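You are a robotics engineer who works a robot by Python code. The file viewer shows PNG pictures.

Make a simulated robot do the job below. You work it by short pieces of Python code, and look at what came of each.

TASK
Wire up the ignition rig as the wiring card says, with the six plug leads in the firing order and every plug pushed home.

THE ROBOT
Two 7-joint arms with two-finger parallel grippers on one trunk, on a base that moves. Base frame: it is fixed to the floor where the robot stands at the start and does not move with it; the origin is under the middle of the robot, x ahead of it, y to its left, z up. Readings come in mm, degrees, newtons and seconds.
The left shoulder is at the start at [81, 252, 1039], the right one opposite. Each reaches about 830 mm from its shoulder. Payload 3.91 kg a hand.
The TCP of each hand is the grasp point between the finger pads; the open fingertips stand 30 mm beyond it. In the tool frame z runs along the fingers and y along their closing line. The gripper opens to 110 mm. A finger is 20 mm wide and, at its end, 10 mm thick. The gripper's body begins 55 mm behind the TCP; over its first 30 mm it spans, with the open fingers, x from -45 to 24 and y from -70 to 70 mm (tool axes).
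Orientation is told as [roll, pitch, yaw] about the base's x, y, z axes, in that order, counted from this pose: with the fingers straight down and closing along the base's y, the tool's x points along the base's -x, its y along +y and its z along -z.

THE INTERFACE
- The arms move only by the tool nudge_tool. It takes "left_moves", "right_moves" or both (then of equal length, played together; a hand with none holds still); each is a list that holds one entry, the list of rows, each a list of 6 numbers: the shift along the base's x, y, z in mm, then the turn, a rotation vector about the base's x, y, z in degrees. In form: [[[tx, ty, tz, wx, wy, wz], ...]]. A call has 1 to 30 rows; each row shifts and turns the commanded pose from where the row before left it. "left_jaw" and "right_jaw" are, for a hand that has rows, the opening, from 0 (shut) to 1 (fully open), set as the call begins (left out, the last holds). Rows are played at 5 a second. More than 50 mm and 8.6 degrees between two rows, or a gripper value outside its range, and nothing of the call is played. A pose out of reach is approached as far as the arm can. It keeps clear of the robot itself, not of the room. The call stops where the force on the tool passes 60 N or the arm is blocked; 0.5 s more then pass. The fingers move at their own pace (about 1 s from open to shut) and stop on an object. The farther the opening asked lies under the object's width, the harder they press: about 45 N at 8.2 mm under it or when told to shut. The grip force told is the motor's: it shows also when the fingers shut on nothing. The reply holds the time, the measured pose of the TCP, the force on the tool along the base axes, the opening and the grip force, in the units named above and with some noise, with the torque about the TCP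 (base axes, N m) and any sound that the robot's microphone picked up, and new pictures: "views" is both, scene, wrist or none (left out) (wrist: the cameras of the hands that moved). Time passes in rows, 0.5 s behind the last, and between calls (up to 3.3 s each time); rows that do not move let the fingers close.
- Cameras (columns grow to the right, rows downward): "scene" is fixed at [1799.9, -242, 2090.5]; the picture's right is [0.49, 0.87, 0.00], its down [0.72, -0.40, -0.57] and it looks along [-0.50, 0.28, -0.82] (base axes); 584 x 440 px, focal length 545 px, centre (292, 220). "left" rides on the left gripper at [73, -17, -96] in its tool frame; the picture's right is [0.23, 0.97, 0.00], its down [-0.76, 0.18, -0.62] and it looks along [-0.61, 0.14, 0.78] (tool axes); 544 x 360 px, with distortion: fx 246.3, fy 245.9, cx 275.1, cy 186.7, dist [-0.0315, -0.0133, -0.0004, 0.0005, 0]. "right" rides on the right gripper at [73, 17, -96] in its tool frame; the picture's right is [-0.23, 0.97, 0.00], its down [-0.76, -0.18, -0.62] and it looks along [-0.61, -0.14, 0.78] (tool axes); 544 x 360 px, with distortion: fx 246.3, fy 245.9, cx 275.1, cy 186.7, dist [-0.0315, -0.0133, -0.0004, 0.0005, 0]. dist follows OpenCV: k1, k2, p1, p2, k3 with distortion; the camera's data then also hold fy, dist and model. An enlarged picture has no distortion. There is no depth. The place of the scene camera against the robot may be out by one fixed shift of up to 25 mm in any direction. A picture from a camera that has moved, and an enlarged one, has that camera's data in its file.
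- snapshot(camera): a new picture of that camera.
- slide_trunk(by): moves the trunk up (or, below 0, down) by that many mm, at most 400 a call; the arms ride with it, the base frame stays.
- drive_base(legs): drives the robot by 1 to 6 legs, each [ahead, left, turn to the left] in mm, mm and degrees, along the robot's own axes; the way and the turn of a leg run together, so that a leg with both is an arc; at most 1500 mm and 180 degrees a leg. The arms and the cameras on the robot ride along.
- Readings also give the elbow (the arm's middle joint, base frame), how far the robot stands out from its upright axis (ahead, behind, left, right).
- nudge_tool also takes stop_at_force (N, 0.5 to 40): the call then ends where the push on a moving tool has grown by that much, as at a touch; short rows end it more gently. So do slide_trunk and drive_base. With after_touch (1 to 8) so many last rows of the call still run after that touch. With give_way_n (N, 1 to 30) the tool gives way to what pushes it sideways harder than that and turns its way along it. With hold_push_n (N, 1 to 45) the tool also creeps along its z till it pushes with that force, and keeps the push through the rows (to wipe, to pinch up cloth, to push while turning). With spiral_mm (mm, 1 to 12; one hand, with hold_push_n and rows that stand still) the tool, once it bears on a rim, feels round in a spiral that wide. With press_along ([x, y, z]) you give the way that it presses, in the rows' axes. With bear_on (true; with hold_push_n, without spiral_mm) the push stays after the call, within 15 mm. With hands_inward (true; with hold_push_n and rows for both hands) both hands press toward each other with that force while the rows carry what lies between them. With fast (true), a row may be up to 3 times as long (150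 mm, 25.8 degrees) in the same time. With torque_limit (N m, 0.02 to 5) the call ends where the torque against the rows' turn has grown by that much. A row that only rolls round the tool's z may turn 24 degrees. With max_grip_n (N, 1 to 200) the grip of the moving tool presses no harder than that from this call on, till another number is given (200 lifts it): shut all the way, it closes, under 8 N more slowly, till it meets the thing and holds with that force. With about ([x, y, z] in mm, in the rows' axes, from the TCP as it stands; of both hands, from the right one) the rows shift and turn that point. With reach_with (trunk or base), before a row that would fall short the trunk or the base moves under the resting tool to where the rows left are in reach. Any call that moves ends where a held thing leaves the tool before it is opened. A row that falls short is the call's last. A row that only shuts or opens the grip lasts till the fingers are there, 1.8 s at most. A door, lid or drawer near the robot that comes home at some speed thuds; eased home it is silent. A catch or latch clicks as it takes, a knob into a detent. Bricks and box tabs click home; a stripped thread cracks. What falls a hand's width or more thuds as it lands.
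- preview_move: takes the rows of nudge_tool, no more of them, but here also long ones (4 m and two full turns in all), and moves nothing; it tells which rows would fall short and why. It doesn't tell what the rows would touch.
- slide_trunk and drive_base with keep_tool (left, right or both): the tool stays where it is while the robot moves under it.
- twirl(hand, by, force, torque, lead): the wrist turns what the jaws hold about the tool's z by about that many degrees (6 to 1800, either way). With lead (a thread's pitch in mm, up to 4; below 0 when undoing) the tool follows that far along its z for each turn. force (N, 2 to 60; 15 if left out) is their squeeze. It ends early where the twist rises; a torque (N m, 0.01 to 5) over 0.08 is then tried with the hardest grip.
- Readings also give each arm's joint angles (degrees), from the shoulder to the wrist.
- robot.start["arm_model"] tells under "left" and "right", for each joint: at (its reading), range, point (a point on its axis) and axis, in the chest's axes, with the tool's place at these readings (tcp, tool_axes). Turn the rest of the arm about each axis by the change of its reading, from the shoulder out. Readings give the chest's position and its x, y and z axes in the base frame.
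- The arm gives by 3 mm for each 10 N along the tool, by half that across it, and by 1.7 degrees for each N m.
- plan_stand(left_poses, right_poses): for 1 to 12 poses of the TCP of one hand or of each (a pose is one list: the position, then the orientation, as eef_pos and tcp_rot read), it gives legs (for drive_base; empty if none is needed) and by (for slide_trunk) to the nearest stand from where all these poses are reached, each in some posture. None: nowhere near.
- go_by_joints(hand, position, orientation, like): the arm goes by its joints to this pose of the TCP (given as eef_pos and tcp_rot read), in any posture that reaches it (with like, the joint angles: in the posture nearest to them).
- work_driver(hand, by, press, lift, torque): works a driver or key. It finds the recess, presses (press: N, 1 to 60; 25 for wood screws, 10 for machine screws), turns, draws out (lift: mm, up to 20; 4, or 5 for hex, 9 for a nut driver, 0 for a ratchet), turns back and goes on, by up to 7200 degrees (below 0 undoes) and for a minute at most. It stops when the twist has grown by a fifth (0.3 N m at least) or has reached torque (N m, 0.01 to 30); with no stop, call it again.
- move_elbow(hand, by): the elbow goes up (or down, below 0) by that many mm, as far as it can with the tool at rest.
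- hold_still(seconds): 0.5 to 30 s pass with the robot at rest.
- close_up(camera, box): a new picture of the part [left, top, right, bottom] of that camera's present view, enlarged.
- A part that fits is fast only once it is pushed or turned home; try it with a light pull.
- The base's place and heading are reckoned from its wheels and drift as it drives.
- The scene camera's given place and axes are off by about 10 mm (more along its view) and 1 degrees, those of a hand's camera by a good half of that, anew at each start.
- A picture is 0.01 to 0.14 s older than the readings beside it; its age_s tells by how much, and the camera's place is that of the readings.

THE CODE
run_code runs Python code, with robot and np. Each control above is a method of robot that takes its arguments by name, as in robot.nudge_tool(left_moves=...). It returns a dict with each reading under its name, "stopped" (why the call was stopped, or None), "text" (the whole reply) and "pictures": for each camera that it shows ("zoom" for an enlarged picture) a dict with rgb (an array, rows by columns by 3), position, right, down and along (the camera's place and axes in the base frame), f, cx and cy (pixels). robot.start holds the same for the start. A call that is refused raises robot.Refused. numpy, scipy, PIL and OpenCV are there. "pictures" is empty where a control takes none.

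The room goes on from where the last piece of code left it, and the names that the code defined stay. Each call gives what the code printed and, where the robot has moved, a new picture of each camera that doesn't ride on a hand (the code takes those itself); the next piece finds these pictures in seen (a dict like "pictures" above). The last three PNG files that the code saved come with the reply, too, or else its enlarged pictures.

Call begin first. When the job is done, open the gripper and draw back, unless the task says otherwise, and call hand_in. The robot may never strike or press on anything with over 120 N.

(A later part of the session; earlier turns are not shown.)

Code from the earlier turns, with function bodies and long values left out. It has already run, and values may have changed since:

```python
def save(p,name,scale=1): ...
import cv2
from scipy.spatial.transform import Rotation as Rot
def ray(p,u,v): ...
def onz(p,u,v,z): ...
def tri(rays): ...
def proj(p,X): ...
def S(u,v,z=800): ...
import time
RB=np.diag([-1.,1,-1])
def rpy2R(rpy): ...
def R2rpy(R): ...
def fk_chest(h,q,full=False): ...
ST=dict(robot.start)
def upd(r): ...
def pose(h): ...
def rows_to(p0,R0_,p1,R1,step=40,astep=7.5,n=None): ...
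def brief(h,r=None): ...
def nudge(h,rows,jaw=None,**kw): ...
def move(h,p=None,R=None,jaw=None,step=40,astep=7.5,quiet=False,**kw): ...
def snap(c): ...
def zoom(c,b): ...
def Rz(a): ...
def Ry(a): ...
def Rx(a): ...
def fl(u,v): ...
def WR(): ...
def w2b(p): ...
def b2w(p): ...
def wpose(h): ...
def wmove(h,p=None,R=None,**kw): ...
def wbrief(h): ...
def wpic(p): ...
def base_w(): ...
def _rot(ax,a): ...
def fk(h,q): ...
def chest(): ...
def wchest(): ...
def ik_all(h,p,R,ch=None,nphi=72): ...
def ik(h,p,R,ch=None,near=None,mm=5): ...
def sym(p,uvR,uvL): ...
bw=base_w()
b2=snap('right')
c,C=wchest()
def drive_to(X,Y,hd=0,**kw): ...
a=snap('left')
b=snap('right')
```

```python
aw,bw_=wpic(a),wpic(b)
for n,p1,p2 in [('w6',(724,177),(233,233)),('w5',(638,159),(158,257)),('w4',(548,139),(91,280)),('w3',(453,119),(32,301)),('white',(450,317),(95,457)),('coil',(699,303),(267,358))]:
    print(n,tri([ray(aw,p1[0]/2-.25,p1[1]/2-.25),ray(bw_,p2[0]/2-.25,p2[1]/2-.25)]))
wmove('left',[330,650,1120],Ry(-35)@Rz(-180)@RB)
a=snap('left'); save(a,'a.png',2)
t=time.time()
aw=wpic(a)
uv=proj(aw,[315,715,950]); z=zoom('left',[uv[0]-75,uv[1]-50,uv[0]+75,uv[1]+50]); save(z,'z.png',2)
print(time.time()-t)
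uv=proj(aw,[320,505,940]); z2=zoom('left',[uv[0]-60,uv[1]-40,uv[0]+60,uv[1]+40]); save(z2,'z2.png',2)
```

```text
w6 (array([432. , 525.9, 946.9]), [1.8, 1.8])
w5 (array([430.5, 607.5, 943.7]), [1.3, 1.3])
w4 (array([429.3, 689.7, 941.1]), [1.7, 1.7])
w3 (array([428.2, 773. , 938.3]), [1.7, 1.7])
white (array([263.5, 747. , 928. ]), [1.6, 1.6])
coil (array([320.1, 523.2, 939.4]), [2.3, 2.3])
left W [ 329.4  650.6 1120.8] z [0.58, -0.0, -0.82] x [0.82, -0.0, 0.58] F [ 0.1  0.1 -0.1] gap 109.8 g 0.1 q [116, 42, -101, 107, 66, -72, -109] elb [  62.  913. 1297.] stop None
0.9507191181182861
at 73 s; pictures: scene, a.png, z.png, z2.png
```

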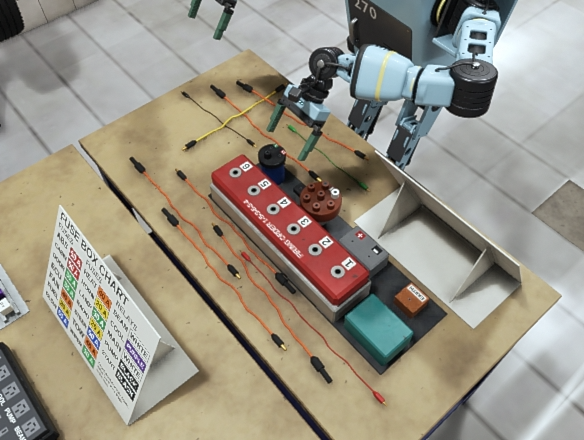

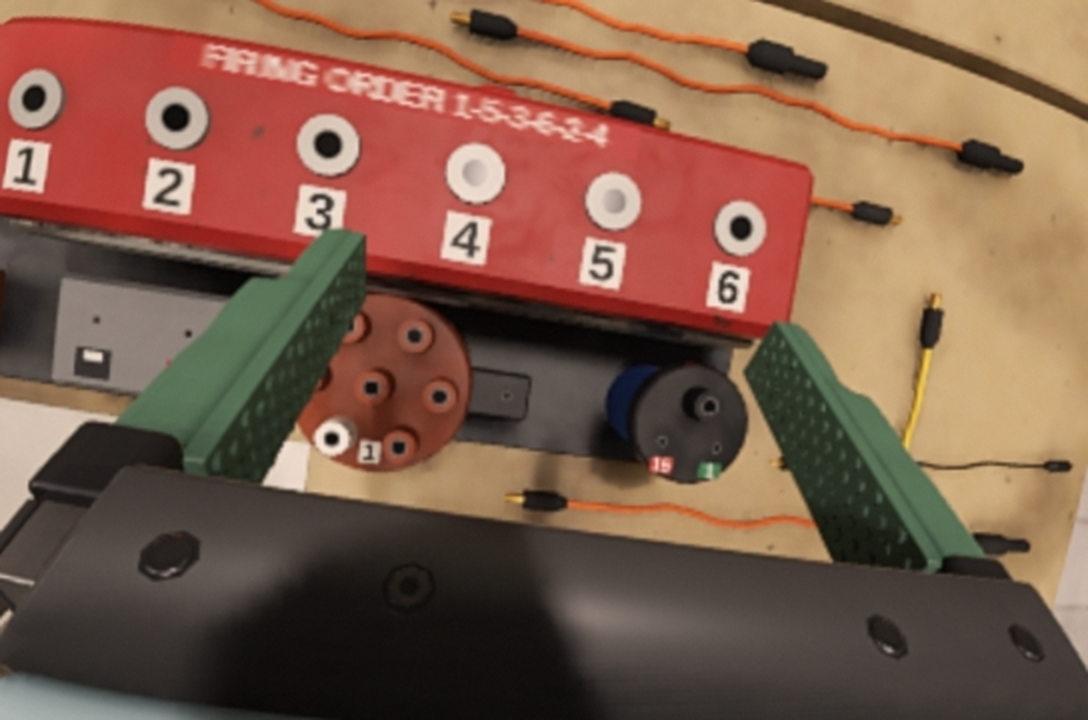

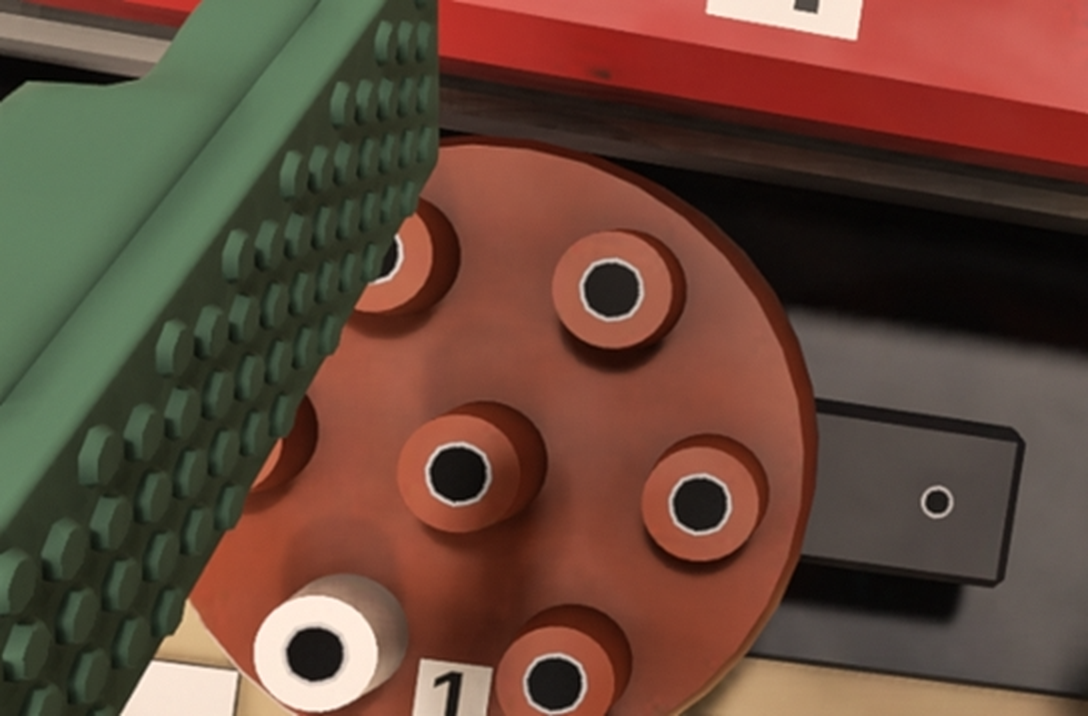

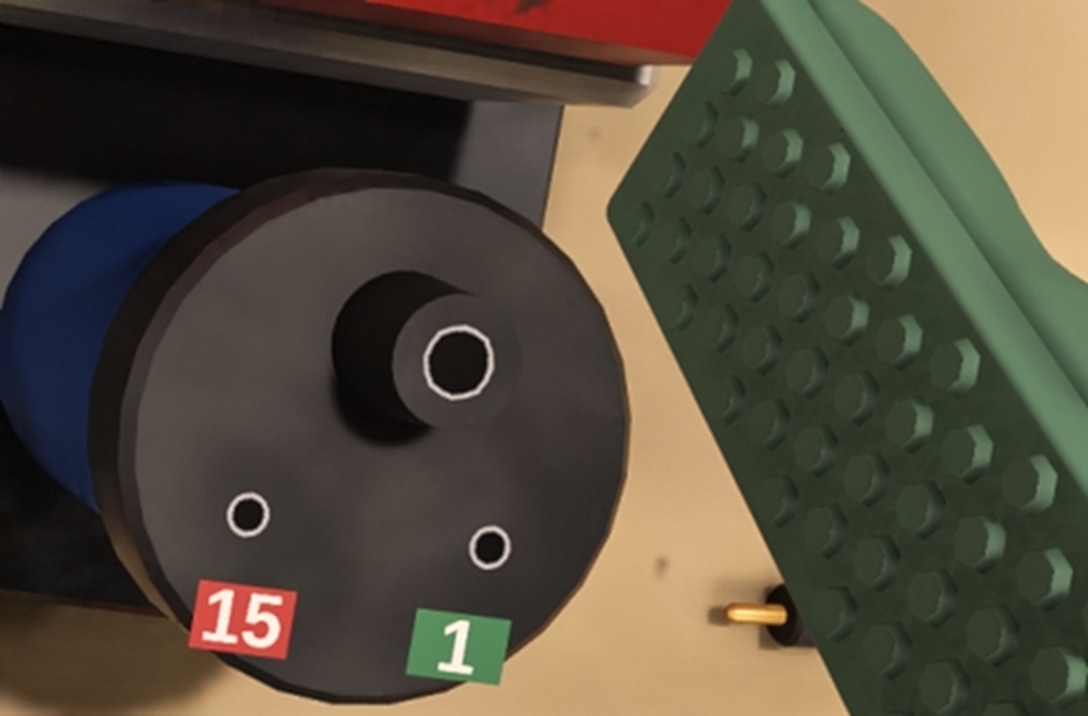

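```python
np.set_printoptions(precision=2,suppress=True,linewidth=170)
for i in range(3):
    s_=snap('left'); print(s_['position'],np.array(s_['along'])*100,np.array(s_['right'])*100)
for i in range(4):
    r=upd(robot.hold_still(seconds=0.5)); s_=snap('left'); print(r['left_eef_pos'],r['left_tcp_rot'],r['left_joint angles'],s_['position'],np.array(s_['along'])*100,np.array(s_['right'])*100, r['robot x, y, heading'])
aw=wpic(s_)
LM={}
for n,(u,v,zz) in dict(w1=(35,98,941),w2=(176,117,941),w3=(328,144,941),w4=(476,173,941),w5=(613,200,941),w6=(741,228,941),tC=(372,387,932),t1=(332,438,930),t4=(399,447,930),t2=(439,396,930),t6=(414,336,930),
   coil=(708,406,939),c15=(663,441,920),c1=(716,448,920),dist=(506,396,870),sp=(188,333,860),sm=(96,320,860)).items():
    LM[n]=onz(aw,u/2-.25,v/2-.25,zz)
LM['t3']=2*LM['tC']-LM['t4']; LM['t5']=2*LM['tC']-LM['t2']
for k,v in LM.items(): print(k,v)
```

```text
[1009.   183.  1241.6] [-15.04   1.54 -98.85] [-91.42 -38.28  13.31]
[1009.   183.  1241.6] [-15.04   1.54 -98.85] [-91.42 -38.28  13.31]
[1009.   183.  1241.6] [-15.04   1.54 -98.85] [-91.42 -38.28  13.31]
[990.6, 183.5, 1120.6] [0.1, 35.2, 102.0] [116.5, 42.1, -100.9, 107.1, 66.0, -71.8, -108.6] [1009.   182.6 1241.3] [-15.06   1.52 -98.85] [-91.42 -38.28  13.34] [696.2, 691.4, -79.1]
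[990.0, 185.6, 1122.2] [0.1, 35.2, 102.0] [116.5, 42.1, -100.9, 107.1, 66.0, -71.8, -108.6] [1009.   182.5 1241.3] [-15.05   1.54 -98.85] [-91.42 -38.28  13.32] [696.2, 691.4, -79.1]
[990.0, 185.6, 1122.2] [0.1, 35.2, 102.0] [116.5, 42.1, -100.9, 107.1, 66.0, -71.8, -108.6] [1009.   182.5 1241.3] [-15.05   1.53 -98.85] [-91.42 -38.28  13.32] [696.2, 691.4, -79.1]
[990.0, 185.6, 1122.2] [0.1, 35.2, 102.0] [116.5, 42.1, -100.9, 107.1, 66.0, -71.8, -108.6] [1009.   182.5 1241.3] [-15.05   1.54 -98.85] [-91.42 -38.28  13.32] [696.2, 691.4, -79.1]
w1 [422.67 944.4  941.  ]
w2 [425.26 860.34 941.  ]
w3 [427.61 775.66 941.  ]
w4 [429.87 690.6  941.  ]
w5 [432.79 606.52 941.  ]
w6 [434.64 520.86 941.  ]
tC [292.9  729.95 932.  ]
t1 [257.39 748.85 930.  ]
t4 [258.33 708.3  930.  ]
t2 [294.1  689.55 930.  ]
t6 [328.12 710.77 930.  ]
coil [318.12 518.14 939.  ]
c15 [287.77 535.97 920.  ]
c1 [288.94 496.48 920.  ]
dist [294.78 644.65 870.  ]
sp [299.18 879.07 860.  ]
sm [296.69 944.59 860.  ]
t3 [327.47 751.59 934.  ]
t5 [291.71 770.34 934.  ]
at 75 s; pictures: scene
```

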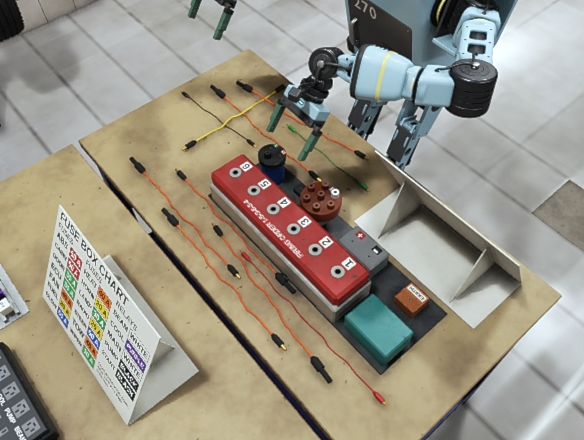

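```python
RAD={k:(7.2 if k[0]=='w' else 4.5 if (k[0]=='t' or k=='coil') else 2.3) for k in list(LM)+['earth']}
CAL={'left':np.zeros(6),'right':np.zeros(6)}
def camR(p): return np.array([p['right'],p['down'],p['along']],float).T
def corr(p,h,cal=None):
    cal=CAL[h] if cal is None else cal
    q=dict(p); Rc=Rot.from_matrix(camR(p)).as_matrix(); q['position']=np.array(p['position'],float)+Rc@cal[:3]
    Rc=Rc@Rot.from_rotvec(np.radians(cal[3:6])).as_matrix(); q['right'],q['down'],q['along']=Rc.T
    return q
def wsnap(h):
    p=snap(h); q=wpic(corr(p,h)); q['raw']=p; q['hand']=h; return q
def wzoom(h,box):
    p=zoom(h,box); q=wpic(corr(p,h)); q['raw']=p; q['hand']=h; return q
def projN(p,X):
    X=np.asarray(X,float)-np.array(p['position']); c=X@camR(p); f=p['f']; fy=p.get('fy',f); x,y=c[...,0]/c[...,2],c[...,1]/c[...,2]
    if p.get('dist') is not None:
        k1,k2,p1,p2,k3=p['dist']; r2=x*x+y*y; s=1+k1*r2+k2*r2*r2+k3*r2**3
        x,y=x*s+2*p1*x*y+p2*(r2+2*x*x),y*s+p1*(r2+2*y*y)+2*p2*x*y
    return np.stack([p['cx']+f*x,p['cy']+fy*y],-1)
def patch(p,X,half,res,e1=(0,-1,0),e2=(-1,0,0),half2=None):
    half2=half if half2 is None else half2
    g=np.arange(-half,half+1e-6,res); g2=np.arange(-half2,half2+1e-6,res); U,V=np.meshgrid(g,g2)
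    P=np.array(X,float)+U[...,None]*np.array(e1,float)+V[...,None]*np.array(e2,float)
    uv=projN(p,P).astype(np.float32)
    return cv2.remap(np.array(p['rgb']).astype(np.uint8),uv[...,0],uv[...,1],cv2.INTER_CUBIC,borderValue=(90,0,90)),P
def box_for(p,pts,margin=8,minw=90):
    uv=projN(p,np.array(pts,float)).reshape(-1,2); lo=uv.min(0)-margin; hi=uv.max(0)+margin
    c=(lo+hi)/2; w=max(minw,hi[0]-lo[0],(hi[1]-lo[1])*544/360); w=min(w,543); hh=w*360/544
    x0=np.clip(c[0]-w/2,0,544-w); y0=np.clip(c[1]-hh/2,0,360-hh); return [x0,y0,x0+w,y0+hh]
def find_hole(p,X,r,search=7):
    res=r/14; half=search+1.6*r; im,P=patch(p,X,half,res); g=im.astype(float).mean(2).astype(np.float32)
    n=int(round(1.35*r/res)); yy,xx=np.mgrid[-n:n+1,-n:n+1]*res; rr=np.hypot(xx,yy)
    ro=1.3*r if r>6 else r+0.65
    T=np.zeros_like(rr); inner=rr<0.9*r; ring=(rr>r*1.0)&(rr<ro); T[inner]=-1/inner.sum(); T[ring]=1/ring.sum()
    M=cv2.filter2D(g,-1,T.astype(np.float32)); k=int(1.5*r/res); M[:k]=M[-k:]=-999; M[:,:k]=M[:,-k:]=-999
    j,i=np.unravel_index(np.argmax(M),M.shape); sc=M[j,i]; cx,cy=float(i),float(j)
    an=np.linspace(0,2*np.pi,48,endpoint=False); rs=np.arange(0.6*r,1.25*r,res/3)/res
    gs=cv2.GaussianBlur(g,(0,0),0.8)
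    for it in range(2):
        px=(cx+np.cos(an)[:,None]*rs).astype(np.float32); py=(cy+np.sin(an)[:,None]*rs).astype(np.float32)
        pr=cv2.remap(gs,px,py,cv2.INTER_LINEAR); d=cv2.GaussianBlur(np.diff(pr,axis=1),(5,1),0); kk=d.argmax(1); re=(rs[kk]+rs[kk+1])/2
        A=np.c_[np.ones(48),np.cos(an),np.sin(an)]; s,*_=np.linalg.lstsq(A,re,rcond=None); e=re-A@s; cx+=s[1];cy+=s[2]
    Xf=P[0,0]+cx*(P[0,1]-P[0,0])+cy*(P[1,0]-P[0,0])
    return Xf,float(sc),float(e.std()*res/r),float(s[0]*res),im
def visible(h,p,X):
    u,v=proj(p,X); 
    if (np.array(X)-p['position'])@p['along']<40: return False
    return 15<u<529 and 12<v<270
OBS=[];VIEWS=[]
GROUPS=[['w1','w2'],['w3','w4'],['w5','w6'],['tC','t1','t2','t3','t4','t5','t6'],['coil','c15','c1'],['dist'],['sp','sm'],['earth']]
def observe(h,groups=GROUPS,search=7,store=True,show=False):
    s=wsnap(h); out=[];ims=[]
    for g in groups:
        g=[k for k in g if k in LM and visible(h,s,LM[k])]
        if not g: continue
        z=wzoom(h,box_for(s,[LM[k]+d for k in g for d in([14,14,0],[-14,-14,0],[14,-14,0],[-14,14,0])],2))
        for k in g:
            Xf,sc,e,rr,im=find_hole(z,LM[k],RAD[k],search)
            ok=sc>28 and e<0.06 and abs(rr/RAD[k]-1)<0.2
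            if show: print(k,Xf-LM[k],round(sc),round(e,3),round(rr,2),ok); ims.append(cv2.resize(im,(160,160)))
            if ok:
                u,v=proj(z,Xf); out.append((k,(u-z['cx'])/z['f'],(v-z['cy'])/z['f'],rr))
    if store: VIEWS.append(dict(h=h,raw={k:v for k,v in s['raw'].items() if k!='rgb'},obs=out,eef=pose(h)))
    if show and ims:
        while len(ims)%7: ims.append(np.zeros_like(ims[0]))
        save(np.vstack([np.hstack(ims[i:i+7]) for i in range(0,len(ims),7)]),'det.png')
    return s,out
s,o=observe('left',show=True)
```

```text
w1 [-0.81  0.84  0.  ] 108 0.01 7.86 True
w2 [-0.9  -0.04  0.  ] 115 0.014 7.85 True
w3 [-0.94 -0.35  0.  ] 106 0.013 7.9 True
w4 [-0.76 -0.08  0.  ] 34 0.015 7.92 True
w5 [-1.32 -1.33  0.  ] 40 0.013 7.86 True
w6 [-0.7  -0.66  0.  ] 107 0.011 7.88 True
tC [-1.62 -0.06  0.  ] 91 0.019 4.72 True
t1 [-1.47 -0.16  0.  ] 102 0.017 4.75 True
t2 [-1.3  -0.75  0.  ] 95 0.017 4.68 True
t3 [-1.08 -2.18  0.  ] 49 0.117 4.55 False
t4 [-1.27 -0.2   0.  ] 99 0.011 4.68 True
t5 [-2.36 -6.95  0.  ] 15 0.184 3.99 False
t6 [-0.76 -0.64  0.  ] 91 0.014 4.7 True
coil [-1.22 -1.95  0.  ] 99 0.013 4.68 True
c15 [-1.15 -0.25  0.  ] 98 0.019 2.58 True
c1 [-1.16 -1.28  0.  ] 100 0.018 2.59 True
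dist [-1.   -1.13  0.  ] 77 0.023 2.63 True
sp [-1.54 -0.61  0.  ] 68 0.019 2.67 True
sm [-0.92 -0.63  0.  ] 61 0.02 2.66 True
at 75 s; pictures: det.png
```

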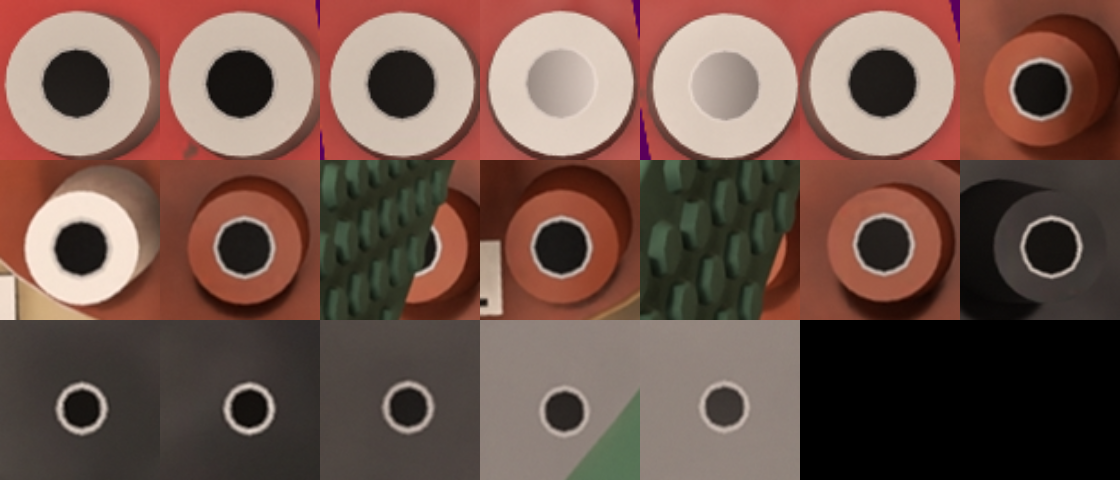

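```python
RAD={k:(7.9 if k[0]=='w' else 4.7 if (k[0]=='t' or k=='coil') else 2.6) for k in list(LM)+['earth']}
TZ=805.
def sd_box(P,lo,hi):
    lo=np.array(lo,float);hi=np.array(hi,float); d=np.maximum(lo-P,P-hi); return np.linalg.norm(np.maximum(d,0),axis=-1)+np.minimum(d.max(-1),0)
def sd_cyl(P,c,r,top):
    d=np.stack([np.hypot(P[...,0]-c[0],P[...,1]-c[1])-r,P[...,2]-top],-1); return np.linalg.norm(np.maximum(d,0),axis=-1)+np.minimum(d.max(-1),0)
CARD=dict(x0=26.,x1=145.,z1=1090.,y0=785.,y1=1240.)
def sd_card(P):
    a=np.array([CARD['x0'],0,TZ]); t=np.array([CARD['x1']-CARD['x0'],0,CARD['z1']-TZ]); L=np.linalg.norm(t); t=t/L; n=np.array([t[2],0,-t[0]])
    Q=np.stack([(P-a)@n,P[...,1],(P-a)@t],-1); d=sd_box(Q,[-3,CARD['y0'],0],[6,CARD['y1'],L])
    for y in (CARD['y0']+75,CARD['y1']-75): d=np.minimum(d,sd_box(P,[100,y-5,TZ],[190,y+5,950]))
    return d
ENV=dict(table=lambda P:sd_box(P,[0,-10,TZ-45],[1500,1300,TZ]),card=sd_card,
  engine=lambda P:sd_box(P,[368,470,TZ],[495,1000,940]),cap=lambda P:sd_cyl(P,(292,730),58,912),coil=lambda P:sd_cyl(P,(302,517),39,920),
  distb=lambda P:sd_box(P,[278,630,TZ],[310,690,872]),supply=lambda P:sd_box(P,[255,850,TZ],[335,975,862]),earth=lambda P:sd_box(P,[265,1040,TZ],[330,1105,845]),
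  teal=lambda P:sd_box(P,[385,1010,TZ],[485,1150,875]),card2=lambda P:sd_box(P,[830,400,TZ],[1060,950,1100]))
def hand_pts(h,gap):
    s=1 if h=='right' else -1; P=[]
    for sy in(-1,1):
        for zz,th in((30,10),(15,10),(5,16),(-10,17),(-30,18),(-50,18)):
            for xx in(-10,10):
                P+= [[xx,sy*gap/2,zz,0],[xx,sy*(gap/2+th),zz,0]]
    for zz in(-55,-85):
        for xx in(-22,24):
            for yy in(-70,-35,0,35,70): P.append([xx,yy,zz,0])
        for yy in(-22,22): P.append([-45,yy,zz,0])
    for xx in(-30,30):
        for yy in(-70,0,70): P.append([xx,yy,-115,0])
    P+=[[73,17*s,-96,28],[0,0,-135,42],[0,0,-190,50]]
    return np.array(P,float)
def arm_pts(h,q,ch=None):
    c,C=ch if ch is not None else wchest(); T,Rt,Sh,E,Wr=fk(h,q); P=[]
    for t in np.linspace(0.3,1,5): P.append(np.r_[C@(Sh+(E-Sh)*t)+c,62])
    for t,r in zip(np.linspace(0.15,0.85,6),(62,65,68,65,55,45)): P.append(np.r_[C@(E+(Wr-E)*t)+c,r])
    return np.array(P)
def clearance(h,p,R,q=None,gap=110,ch=None,skip=(),fingers=True):
    H=hand_pts(h,gap)
    if not fingers: H=H[48:]
    P=np.c_[H[:,:3]@R.T+p,H[:,3]]; nh=len(P)
    if q is not None: P=np.vstack([P,arm_pts(h,q,ch)])
    best=(1e9,None,None)
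    for n,f in ENV.items():
        if n in skip: continue
        d=f(P[:,:3])-P[:,3]; i=d.argmin()
        if d[i]<best[0]: best=(round(float(d[i]),1),n,('arm' if i>=nh else H[i,:3].tolist()))
    return best
def check(h,p1,R1,p0=None,R0_=None,q=None,gap=None,ch=None,**kw):
    if p0 is None: p0,R0_=wpose(h)
    q=np.array(ST[h+'_joint angles']) if q is None else q; gap=ST[h+'_finger_gap'] if gap is None else gap
    rows=rows_to(p0,R0_,p1,R1,25,5); p=np.array(p0,float);R=R0_; worst=(1e9,);mm=999;jump=0
    for r in rows:
        p=p+r[:3]; R=Rot.from_rotvec(r[3:],degrees=True).as_matrix()@R
        s=ik(h,p,R,ch,near=q,mm=2)
        if s is None: return dict(ok=False,why='noik',at=p)
        jump=max(jump,np.abs(s[0]-q).max()); q=s[0]; mm=min(mm,s[2]); cl=clearance(h,p,R,q,gap,ch,**kw)
        if cl[0]<worst[0]: worst=cl
    return dict(ok=jump<30,clear=worst,margin=round(float(mm),1),jump=round(float(jump)),q=q.round())
def smove(h,p,R=None,minc=15,chk={},**kw):
    R=wpose(h)[1] if R is None else R
    c=check(h,p,R,**chk)
    if not c['ok'] or c['clear'][0]<minc: raise RuntimeError(('check',h,p,c))
    t=robot.preview_move(**{h+'_moves':[rows_to(*pose(h),w2b(p),WR()@R,100,20)]})['text']
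    if 'every row' not in t: raise RuntimeError(t)
    r=wmove(h,p,R,**kw)
    if r['stopped']: raise RuntimeError(r['stopped'])
    return r
def TR(yaw=0,tilt=35,roll=0): return Rz(yaw)@Ry(-tilt)@Rz(180+roll)@RB
for p,R in [([300,600,1100],TR(0,50)),([280,560,1080],TR(30,45)),([380,560,1100],TR(0,15,30)),([330,700,1130],TR(-30,30,0)),([350,720,1100],TR(-10,25,-60)),([300,620,1090],TR(10,40,50))]:
    try:
        smove('left',p,R); robot.hold_still(seconds=0.5); s,o=observe('left',search=10); print([k[0] for k in o])
    except RuntimeError as e: print('skip',e)
```

```text
left W [ 301.6   600.09 1096.4 ] z [0.76, -0.0, -0.64] x [0.64, 0.0, 0.76] F [-0.17  0.14 -0.1 ] gap 109.8 g 0.0 q [112, 38, -104, 119, 41, -76, -87] elb [  80.  894. 1277.] stop None
['w2', 'w3', 'w4', 'w5', 'w6', 't2', 'coil', 'c15', 'c1', 'dist', 'sp']
left W [ 278.63  560.3  1081.7 ] z [0.61, 0.35, -0.71] x [0.61, 0.35, 0.71] F [-0.09  0.53 -0.4 ] gap 109.8 g 0.1 q [109, 19, -100, 107, 54, -102, -63] elb [ 121.  797. 1266.] stop None
['w4', 'w5', 'w6', 'tC', 't1', 't2', 't3', 't4', 't5', 't6', 'c15', 'c1', 'dist']
left W [ 381.22  560.57 1099.2 ] z [0.26, -0.0, -0.97] x [0.84, 0.5, 0.22] F [-0.37  0.18  0.  ] gap 109.8 g 0.0 q [105, 18, -85, 70, 78, -87, -97] elb [ 125.  788. 1251.] stop None
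['w5', 'w6', 'tC', 't2', 't3', 't4', 't6', 'coil', 'c15', 'c1', 'dist']
left W [ 329.68  700.45 1129.6 ] z [0.43, -0.25, -0.87] x [0.75, -0.43, 0.5] F [-0.21  0.45 -0.1 ] gap 109.8 g 0.0 q [106, 52, -83, 101, 82, -70, -158] elb [  32.  963. 1248.] stop None
['w1', 'w2', 'w3', 'w5', 'w6', 'tC', 't1', 't2', 't3', 't4', 't5', 't6', 'coil', 'c15', 'c1', 'dist', 'sp']
skip ('check', 'left', [350, 720, 1100], {'ok': np.False_, 'clear': (111.4, 'card', 'arm'), 'margin': 0.0, 'jump': 172, 'q': array([ 140.,   37., -139.,   96.,  -79.,   45.,  -19.])})
left W [ 298.77  618.99 1090.7 ] z [0.64, 0.11, -0.76] x [0.35, 0.84, 0.41] F [-0.68  0.15 -0.1 ] gap 109.8 g 0.0 q [96, 37, -82, 114, 46, -93, -46] elb [  84.  889. 1204.] stop None
['w4', 'w5', 'w6', 'tC', 't1', 't2', 't4', 't6', 'coil', 'c15', 'c1', 'dist']
at 86 s; pictures: scene, 142_zoom.png, 143_zoom.png, 144_zoom.png
```

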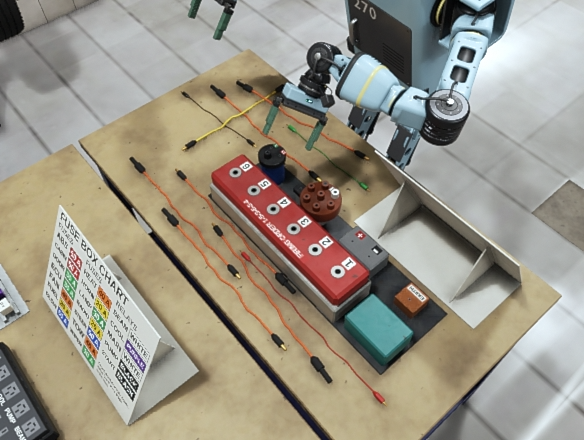

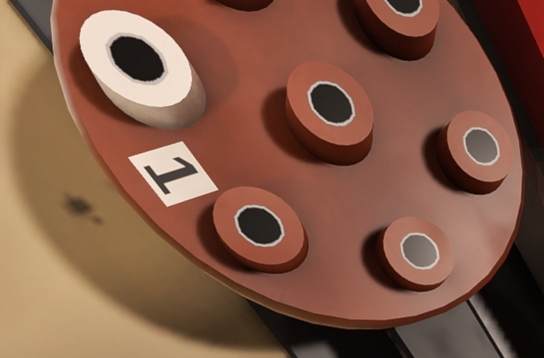

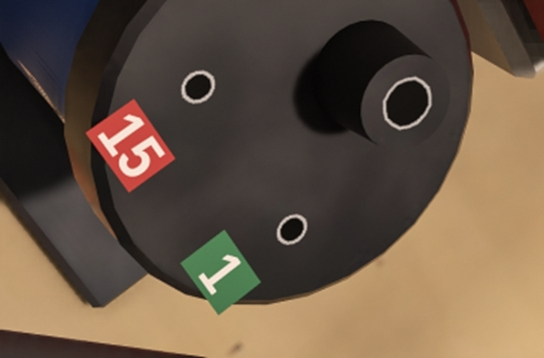

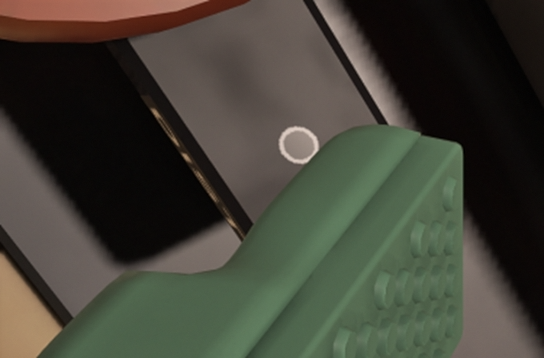

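```python
def views(h,lst,**kw):
    for p,R in lst:
        try:
            smove(h,p,R); upd(robot.hold_still(seconds=0.5)); s,o=observe(h,**kw); print([k[0] for k in o])
        except RuntimeError as e: print('skip',e)
    return s
LM['earth']=onz(wpic(snap('left')),0,0,840)*0+np.array([298,1078,845.])
views('left',[([330,640,1100],TR(0,20,110)),([300,640,1120],TR(0,0,170)),([330,600,1130],TR(30,10,90)),([340,720,1150],TR(20,30,0))],search=10)
s=views('left',[([330,880,1200],TR(10,35,0))],search=14); save(s,'a.png',2)
```

```text
left W [ 330.4   639.36 1099.9 ] z [0.34, -0.0, -0.94] x [-0.32, 0.94, -0.11] F [-0.7   0.56  0.5 ] gap 109.8 g 0.0 q [91, 34, -66, 95, 65, -97, -15] elb [  91.  875. 1188.] stop None
['w4', 'w5', 'w6', 'c15']
left W [ 301.62  642.51 1121.1 ] z [-0.0, 0.0, -1.0] x [-0.99, 0.17, 0.0] F [ 0.33 -0.38 -0.5 ] gap 109.8 g 0.2 q [102, 32, -77, 84, 88, -103, 44] elb [ 101.  861. 1243.] stop None
['w1', 'w2', 'w4', 'w6', 't3', 't5']
left W [ 329.93  599.18 1128.1 ] z [0.15, 0.09, -0.98] x [-0.5, 0.86, -0.0] F [-0.85 -0.64  0.5 ] gap 109.8 g 0.1 q [106, 24, -81, 81, 81, -100, -4] elb [ 116.  821. 1258.] stop None
['w4', 'w5', 'w6']
left W [ 339.09  721.65 1149.5 ] z [0.47, 0.17, -0.87] x [0.82, 0.29, 0.5] F [ 0.18  0.37 -0.2 ] gap 109.8 g 0.0 q [113, 44, -91, 100, 69, -88, -104] elb [  56.  929. 1284.] stop None
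['w2', 'w3', 'w5', 'tC', 't1', 't2', 't3', 't4', 't5', 't6', 'coil', 'c15', 'c1', 'dist', 'sm']
left W [ 331.45  878.06 1200.9 ] z [0.57, 0.1, -0.82] x [0.8, 0.14, 0.58] F [-0.01  0.92  0.9 ] gap 109.8 g 0.0 q [116, 66, -87, 98, 73, -79, -136] elb [ -35. 1008. 1280.] stop None
['w1', 'w3', 'w5', 'w6', 'tC', 't1', 't2', 't3', 't4', 't5', 't6', 'dist']
at 99 s; pictures: scene, a.png
```

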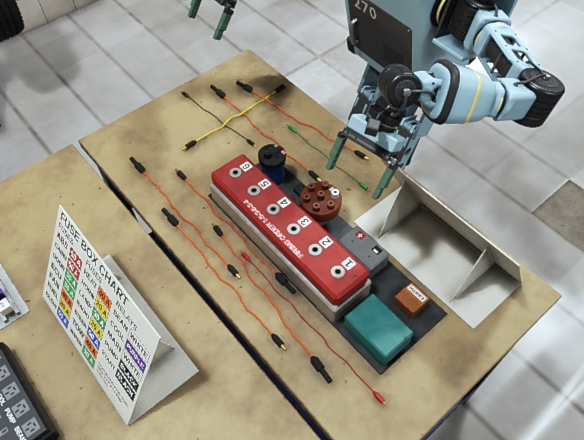

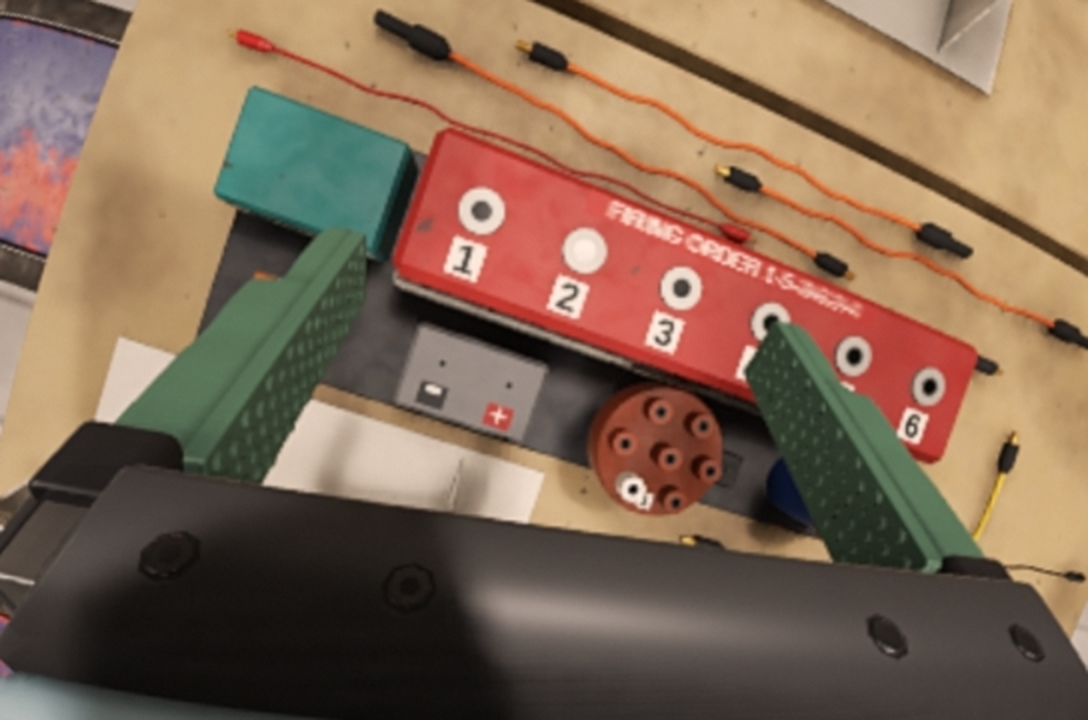

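```python
smove('left',[200,900,1260],TR(10,35,0))
s=views('right',[([320,450,1130],TR(20,35,0)),([330,560,1100],TR(30,45,0)),([360,600,1110],TR(35,20,0)),([330,520,1090],TR(10,40,-40)),([330,540,1100],TR(10,20,-100)),([300,560,1120],TR(10,0,-160)),([330,540,1120],TR(10,10,-90)),([300,520,1100],TR(30,30,-20)),([350,560,1100],TR(40,25,40))],search=10); save(s,'a.png',2)
```

```text
left W [ 198.54  900.18 1263.  ] z [0.56, 0.1, -0.82] x [0.81, 0.14, 0.57] F [-0.01  0.41  0.6 ] gap 109.8 g 0.0 q [123, 82, -77, 118, 82, -94, -135] elb [-126. 1044. 1269.] stop None
right W [ 320.91  450.92 1129.2 ] z [0.54, 0.2, -0.82] x [0.77, 0.28, 0.58] F [-0.17  0.14 -0.7 ] gap 110.1 g 0.0 q [110, 20, -91, 95, -112, 71, 60] elb [ 108.  125. 1275.] stop None
['w2', 'w3', 'w4', 'w5', 'w6', 'tC', 't1', 't2', 't3', 't4', 't5', 't6', 'coil', 'c15', 'c1', 'sp', 'sm']
right W [ 329.57  562.35 1101.3 ] z [0.61, 0.35, -0.71] x [0.61, 0.36, 0.71] F [-0.5  -0.92 -0.5 ] gap 110.1 g 0.1 q [106, 7, -94, 86, -125, 60, 60] elb [ 122.  201. 1251.] stop None
['w1', 'w2', 'w3', 'w4', 'w5', 'tC', 't3', 't5', 'coil', 'dist', 'sp', 'sm']
right W [ 358.15  598.7  1109.8 ] z [0.27, 0.21, -0.94] x [0.77, 0.54, 0.34] F [-0.42  0.91 -0.8 ] gap 110.1 g 0.1 q [108, -16, -87, 38, -94, 75, 19] elb [ 102.  332. 1265.] stop None
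['w4', 'w5', 'w6', 'tC', 't1', 't2', 't3', 't5', 't6', 'coil', 'c15', 'c1', 'dist', 'sp', 'sm']
right W [ 330.13  519.3  1090.9 ] z [0.64, 0.11, -0.76] x [0.68, -0.54, 0.5] F [ 0.07 -0.63  0.7 ] gap 110.1 g 0.1 q [107, 6, -95, 87, -125, 74, 117] elb [ 121.  204. 1254.] stop None
['w4', 'w5', 'w6', 't6', 'coil', 'c15', 'c1', 'dist']
right W [ 330.4   538.87 1099.9 ] z [0.33, 0.06, -0.94] x [0.01, -1.0, -0.06] F [-0.61  0.03  0.7 ] gap 110.1 g 0.1 q [102, -3, -80, 65, -112, 88, 156] elb [ 122.  259. 1234.] stop None
['t1', 't2', 't4', 't6', 'dist']
skip ('check', 'right', [300, 560, 1120], {'ok': np.False_, 'clear': (132.2, 'coil', [10.0, 65.05, 30.0]), 'margin': 1.7, 'jump': 226, 'q': array([  95.,  -21.,  -47.,   42.,   48., -112.,   20.])})
right W [ 329.06  540.27 1119.  ] z [0.17, 0.03, -0.98] x [0.17, -0.98, 0.0] F [-0.01 -0.51 -0.5 ] gap 110.1 g 0.1 q [105, -9, -78, 51, -104, 94, 138] elb [ 114.  292. 1254.] stop None
['tC', 't1', 't2', 't4', 't5', 't6', 'coil', 'dist']
right W [ 299.39  520.41 1099.6 ] z [0.43, 0.25, -0.87] x [0.87, 0.11, 0.47] F [ 0.46 -0.71  0.4 ] gap 110.1 g 0.2 q [104, 10, -86, 89, -112, 74, 70] elb [ 119.  181. 1241.] stop None
['w1', 'w2', 'w3', 'w4', 'w5', 'w6', 'tC', 't1', 't3', 't5', 't6', 'coil', 'c15', 'c1', 'dist', 'sp', 'sm', 'earth']
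right W [ 350.53  561.88 1099.5 ] z [0.33, 0.27, -0.91] x [0.12, 0.94, 0.32] F [ 0.39 -0.59  0.8 ] gap 110.1 g 0.0 q [106, -2, -88, 61, -98, 70, -16] elb [ 122.  252. 1255.] stop None
['w6', 'tC', 't2', 't4', 't6', 'coil', 'dist']
at 121 s; pictures: scene, a.png
```

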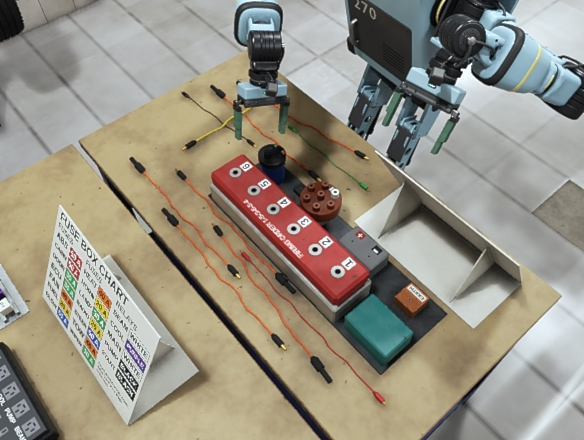

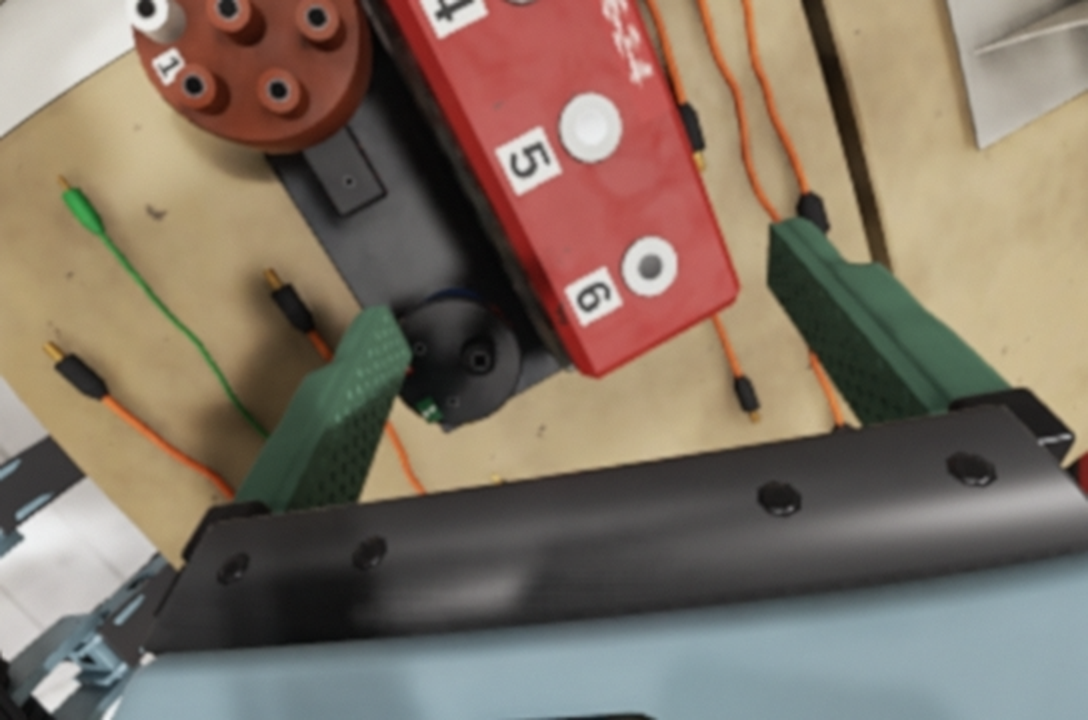

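```python
from scipy.optimize import least_squares
names=[k for k in LM if sum(any(o[0]==k for o in v['obs']) for v in VIEWS)>=2]
def unpack(x): return {'left':x[:7],'right':x[7:14]},{k:x[14+3*i:17+3*i] for i,k in enumerate(names)}
def resid(x,detail=False,fs=True):
    cal,L=unpack(x); out=[];det=[]
    for iv,v in enumerate(VIEWS):
        p=wpic(corr(v['raw'],v['h'],cal[v['h']])); Rc=camR(p); d_=[]
        for k,a_,b_,rr in v['obs']:
            if k not in L: continue
            c=(L[k]-p['position'])@Rc; sc=1+cal[v['h']][6]/100
            e=np.array([sc*c[0]/c[2]-a_,sc*c[1]/c[2]-b_])*c[2]; out+=list(e); d_.append((k,e))
        det.append(d_)
    out+=list(x[:3]/50)+list(x[7:10]/50)+[x[6]*(0.05 if fs else 100),x[13]*(0.05 if fs else 100)]
    return det if detail else np.array(out)
x0=np.r_[np.zeros(14),np.concatenate([LM[k] for k in names])]
for fs in(False,True):
    sol=least_squares(resid,x0,loss='soft_l1',f_scale=0.3,kwargs=dict(fs=fs))
    cal,L=unpack(sol.x); print(cal, 'rms',np.sqrt(np.mean(sol.fun**2)),'med',np.median(np.abs(sol.fun)))
    for v,d_ in zip(VIEWS,resid(sol.x,True)):
        E=np.array([e for k,e in d_]); print(v['h'],len(E),E.mean(0),E.std(0),[k for k,e in d_ if np.linalg.norm(e-E.mean(0))>0.8])
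    for k in names: print(k,L[k])
```

```text
{'left': array([-7.77, -0.49,  7.78,  0.02,  0.14,  0.19, -0.  ]), 'right': array([-4.82, -0.87, -2.29, -0.99, -0.71,  0.4 ,  0.  ])} rms 0.7555053203579452 med 0.39984025820532354
left 17 [ 0.08 -0.  ] [0.29 0.25] ['w1']
left 11 [0.3  0.34] [0.49 0.29] ['sp']
left 13 [-0.47  0.04] [0.25 0.33] []
left 11 [0.18 0.6 ] [0.44 0.23] []
left 17 [ 0.77 -0.13] [0.23 0.16] []
left 12 [-0.12 -0.11] [0.15 0.27] []
left 4 [-0.06  0.12] [0.38 0.23] []
left 6 [ 0.31 -0.25] [0.3  0.14] []
left 3 [-1.1  -1.45] [0.11 0.12] []
left 15 [-0.44 -0.48] [0.27 0.46] ['sm']
left 12 [-0.03  0.25] [0.19 0.24] []
right 17 [ 0.12 -0.51] [0.7  0.48] ['w3', 'w4', 'w5', 'w6', 't1', 't4']
right 12 [1.13 0.61] [0.44 0.39] ['w5']
right 15 [ 0.49 -1.06] [0.64 0.52] ['w4', 'w5', 'w6', 'c1', 'sp', 'sm']
right 8 [0.61 0.02] [0.56 0.28] ['w6', 't6']
right 5 [-1.77  1.55] [0.26 0.24] []
right 8 [-1.5   0.85] [0.3  0.27] ['coil']
right 17 [-1.48  0.12] [0.49 0.42] ['w4', 'w5', 'w6', 't1']
right 7 [ 0.76 -0.09] [0.9  0.25] ['w6', 'tC']
w1 [417.26 934.67 949.43]
w2 [419.34 854.57 948.91]
w3 [421.05 774.55 948.87]
w4 [422.94 693.97 949.46]
w5 [424.8  614.1  949.18]
w6 [426.87 533.83 948.86]
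tC [293.65 731.46 944.73]
t1 [259.98 749.6  940.04]
t4 [261.   711.67 940.35]
t2 [294.41 693.4  940.63]
t6 [326.99 713.12 940.46]
coil [316.42 531.44 948.87]
c15 [288.18 549.8  931.33]
c1 [289.04 511.81 931.39]
dist [295.61 651.14 888.76]
sp [300.82 864.78 885.86]
sm [299.42 924.23 886.42]
t3 [326.46 751.23 941.14]
t5 [292.96 769.39 940.94]
{'left': array([-7.8 , -0.54,  8.07,  0.01,  0.14,  0.19, -0.1 ]), 'right': array([-3.67, -1.04, -6.23, -1.02, -0.93,  0.43,  1.59])} rms 0.7455870704318993 med 0.39811832633330857
left 17 [0.1  0.01] [0.3  0.26] ['w1', 'w4']
left 11 [0.34 0.4 ] [0.46 0.27] ['sp']
left 13 [-0.46  0.02] [0.26 0.31] []
left 11 [0.13 0.57] [0.39 0.21] []
left 17 [ 0.77 -0.12] [0.22 0.15] []
left 12 [-0.14 -0.15] [0.17 0.35] []
left 4 [-0.07  0.11] [0.39 0.23] []
left 6 [ 0.33 -0.28] [0.31 0.14] []
left 3 [-1.09 -1.46] [0.11 0.14] []
left 15 [-0.43 -0.51] [0.26 0.45] ['sm']
left 12 [-0.04  0.2 ] [0.19 0.21] []
right 17 [-0.   -0.56] [0.67 0.55] ['w4', 'w5', 'w6', 't1', 't4']
right 12 [1.06 0.54] [0.46 0.43] ['w4', 'w5']
right 15 [ 0.51 -1.15] [0.77 0.51] ['w4', 'w5', 'w6', 'coil', 'c15', 'c1', 'sp', 'sm']
right 8 [0.71 0.04] [0.69 0.31] ['w6', 't6', 'dist']
right 5 [-0.92  1.48] [0.42 0.28] []
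right 8 [-0.76  0.86] [0.67 0.32] ['t1', 'coil']
right 17 [-1.6   0.04] [0.49 0.41] ['w5', 'w6', 't1']
right 7 [0.9  0.21] [0.82 0.46] ['w6', 'tC', 't4']
w1 [417.32 934.75 949.31]
w2 [419.38 854.59 948.86]
w3 [421.07 774.57 948.76]
w4 [422.88 693.9  949.49]
w5 [424.74 614.12 949.2 ]
w6 [426.84 533.8  948.82]
tC [293.7  731.57 944.85]
t1 [260.1  749.65 939.96]
t4 [261.04 711.74 940.4 ]
t2 [294.44 693.48 940.6 ]
t6 [327.05 713.21 940.44]
coil [316.37 531.46 948.81]
c15 [288.15 549.83 931.32]
c1 [289.01 511.9  931.46]
dist [295.61 651.17 888.75]
sp [300.73 865.3  884.95]
sm [299.29 924.82 885.52]
t3 [326.44 751.23 941.02]
t5 [292.98 769.42 940.87]
at 121 s; pictures: none, as the robot has not moved
```

```python
QS=[[116.5,42.1,-100.9,107.1,66,-71.8,-108.6],[112,38,-104,119,41,-76,-87],[109,19,-100,107,54,-102,-63],[105,18,-85,70,78,-87,-97],[106,52,-83,101,82,-70,-158],[96,37,-82,114,46,-93,-46],
[91,34,-66,95,65,-97,-15],[102,32,-77,84,88,-103,44],[106,24,-81,81,81,-100,-4],[113,44,-91,100,69,-88,-104],[116,66,-87,98,73,-79,-136],
[110,20,-91,95,-112,71,60],[106,7,-94,86,-125,60,60],[108,-16,-87,38,-94,75,19],[107,6,-95,87,-125,74,117],[102,-3,-80,65,-112,88,156],[105,-9,-78,51,-104,94,138],[104,10,-86,89,-112,74,70],[106,-2,-88,61,-98,70,-16]]
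for v,q in zip(VIEWS,QS): v['q']=np.array(q,float)
MOUNT={}
for h in('left','right'):
    T=[];Rs=[]
    for v in VIEWS:
        if v['h']!=h: continue
        p,R=v['eef']; T.append(R.T@(v['raw']['position']-p)); Rs.append(R.T@Rot.from_matrix(camR(v['raw'])).as_matrix())
    T=np.array(T); Rm=Rot.from_matrix(np.array(Rs)).mean(); print(h,T.mean(0),T.std(0),np.round(Rm.as_matrix().T,4).tolist(),(Rm.inv()*Rot.from_matrix(np.array(Rs))).as_rotvec(degrees=True).std(0))
    print(T.T)
    MOUNT[h]=(T.mean(0),Rm.as_matrix())
def tool_from_cam(raw,h):
    t,Rm=MOUNT[h]; R=Rot.from_matrix(camR(raw)).as_matrix()@Rm.T; return np.array(raw['position'])-R@t,R
def jcorr(raw,h,q,dq):
    p,R=tool_from_cam(raw,h); T0,R0_,*_=fk(h,q); T1,R1,*_=fk(h,np.array(q)+dq)
    dR=R0_.T@R1; dT=R0_.T@(T1-T0); p2=p+R@dT; R2=R@dR; t,Rm=MOUNT[h]
    o=dict(raw); o['position']=p2+R2@t; o['right'],o['down'],o['along']=(R2@Rm).T; return o
def resid2(x,detail=False,pj=0.3):
    cal,L=unpack(x[14:]); dq={'left':x[:7],'right':x[7:14]}; out=[];det=[]
    for iv,v in enumerate(VIEWS):
        p=wpic(corr(jcorr(v['raw'],v['h'],v['q'],dq[v['h']]),v['h'],cal[v['h']])); Rc=camR(p); d_=[]
        for k,a_,b_,rr in v['obs']:
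            if k not in L: continue
            c=(L[k]-p['position'])@Rc; sc=1+cal[v['h']][6]/100
            e=np.array([sc*c[0]/c[2]-a_,sc*c[1]/c[2]-b_])*c[2]; out+=list(e); d_.append((k,e))
        det.append(d_)
    out+=list(x[14:17]/30)+list(x[21:24]/30)+[x[20]*1,x[27]*1]+list(x[:14]*pj)
    return det if detail else np.array(out)
sol2=least_squares(resid2,np.r_[np.zeros(14),sol.x],loss='soft_l1',f_scale=0.3)
cal,L=unpack(sol2.x[14:]); print(sol2.x[:14],cal, 'rms',np.sqrt(np.mean(sol2.fun**2)),'med',np.median(np.abs(sol2.fun)))
for v,d_ in zip(VIEWS,resid2(sol2.x,True)):
    E=np.array([e for k,e in d_]); print(v['h'],len(E),E.mean(0),E.std(0),[k for k,e in d_ if np.linalg.norm(e-E.mean(0))>0.8])
for k in names: print(k,L[k])
```

```text
left [ 73.36 -16.67 -94.41] [1.07 1.39 0.98] [[0.2266, 0.974, -0.001], [-0.7618, 0.1766, -0.6232], [-0.6068, 0.142, 0.782]] [0.09 0.08 0.11]
[[ 74.36  74.65  73.79  74.11  72.65  73.97  73.1   71.54  71.28  74.18  73.35]
 [-17.78 -18.08 -15.59 -17.17 -18.27 -14.95 -14.53 -17.69 -15.18 -15.79 -18.28]
 [-93.33 -93.83 -94.28 -95.45 -95.04 -93.6  -92.84 -94.24 -95.13 -96.38 -94.35]]
right [ 71.67  17.46 -96.  ] [0.76 1.58 0.59] [[-0.2269, 0.9739, 0.001], [-0.7616, -0.1768, -0.6235], [-0.6071, -0.1423, 0.7818]] [0.09 0.09 0.05]
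[[ 71.17  72.88  70.69  70.63  72.35  71.94  72.2   71.47]
 [ 17.1   16.01  17.03  16.24  20.87  18.72  17.85  15.84]
 [-96.14 -96.44 -96.26 -95.72 -94.68 -96.55 -95.71 -96.53]]
[ 0.66  0.09  0.07  0.22  0.06 -0.06  0.09  0.33 -0.53 -0.32 -1.23 -0.09 -0.62 -0.1 ] {'left': array([-7.46, -2.03, 10.01, -0.04,  0.07,  0.14, -0.27]), 'right': array([-8.03,  5.43, -8.71, -0.49,  0.  , -0.18,  1.21])} rms 0.3835737910455381 med 0.2050780095380832
left 17 [-0.11 -0.28] [0.16 0.18] []
left 11 [-0.05  0.34] [0.26 0.15] []
left 13 [-0.03  0.1 ] [0.18 0.31] []
left 11 [-0.1   0.18] [0.22 0.1 ] []
left 17 [ 0.15 -0.22] [0.06 0.16] []
left 12 [0.01 0.03] [0.1  0.22] []
left 4 [0.45 0.33] [0.39 0.35] []
left 6 [0.39 0.5 ] [0.41 0.31] ['w1']
left 3 [-0.23 -0.78] [0.1  0.19] []
left 15 [-0.08 -0.48] [0.16 0.36] []
left 12 [-0.02  0.32] [0.18 0.07] []
right 17 [ 0.1 -0.2] [0.18 0.16] []
right 12 [0.19 0.19] [0.32 0.21] []
right 15 [0.12 0.05] [0.3  0.14] ['sm']
right 8 [ 1.15 -0.48] [0.38 0.29] ['w4']
right 5 [-1.2   0.75] [0.28 0.15] []
right 8 [ 0.05 -0.1 ] [0.16 0.19] []
right 17 [-0.32  0.28] [0.09 0.21] []
right 7 [-0.12 -0.26] [0.21 0.11] []
w1 [420.3  934.6  954.08]
w2 [422.1  854.04 954.84]
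w3 [423.92 773.96 955.47]
w4 [425.78 693.98 956.23]
w5 [427.78 614.25 956.34]
w6 [429.78 534.3  956.3 ]
tC [297.18 731.07 949.89]
t1 [263.8  749.27 945.1 ]
t4 [264.73 711.27 945.34]
t2 [298.11 693.05 945.88]
t6 [330.52 712.85 946.32]
coil [319.96 531.88 955.31]
c15 [291.87 550.09 936.78]
c1 [292.82 512.3  937.08]
dist [299.93 650.95 894.29]
sp [304.73 866.65 886.39]
sm [303.17 927.25 885.65]
t3 [329.64 750.89 946.18]
t5 [296.33 769.12 945.57]
at 121 s; pictures: none, as the robot has not moved
```

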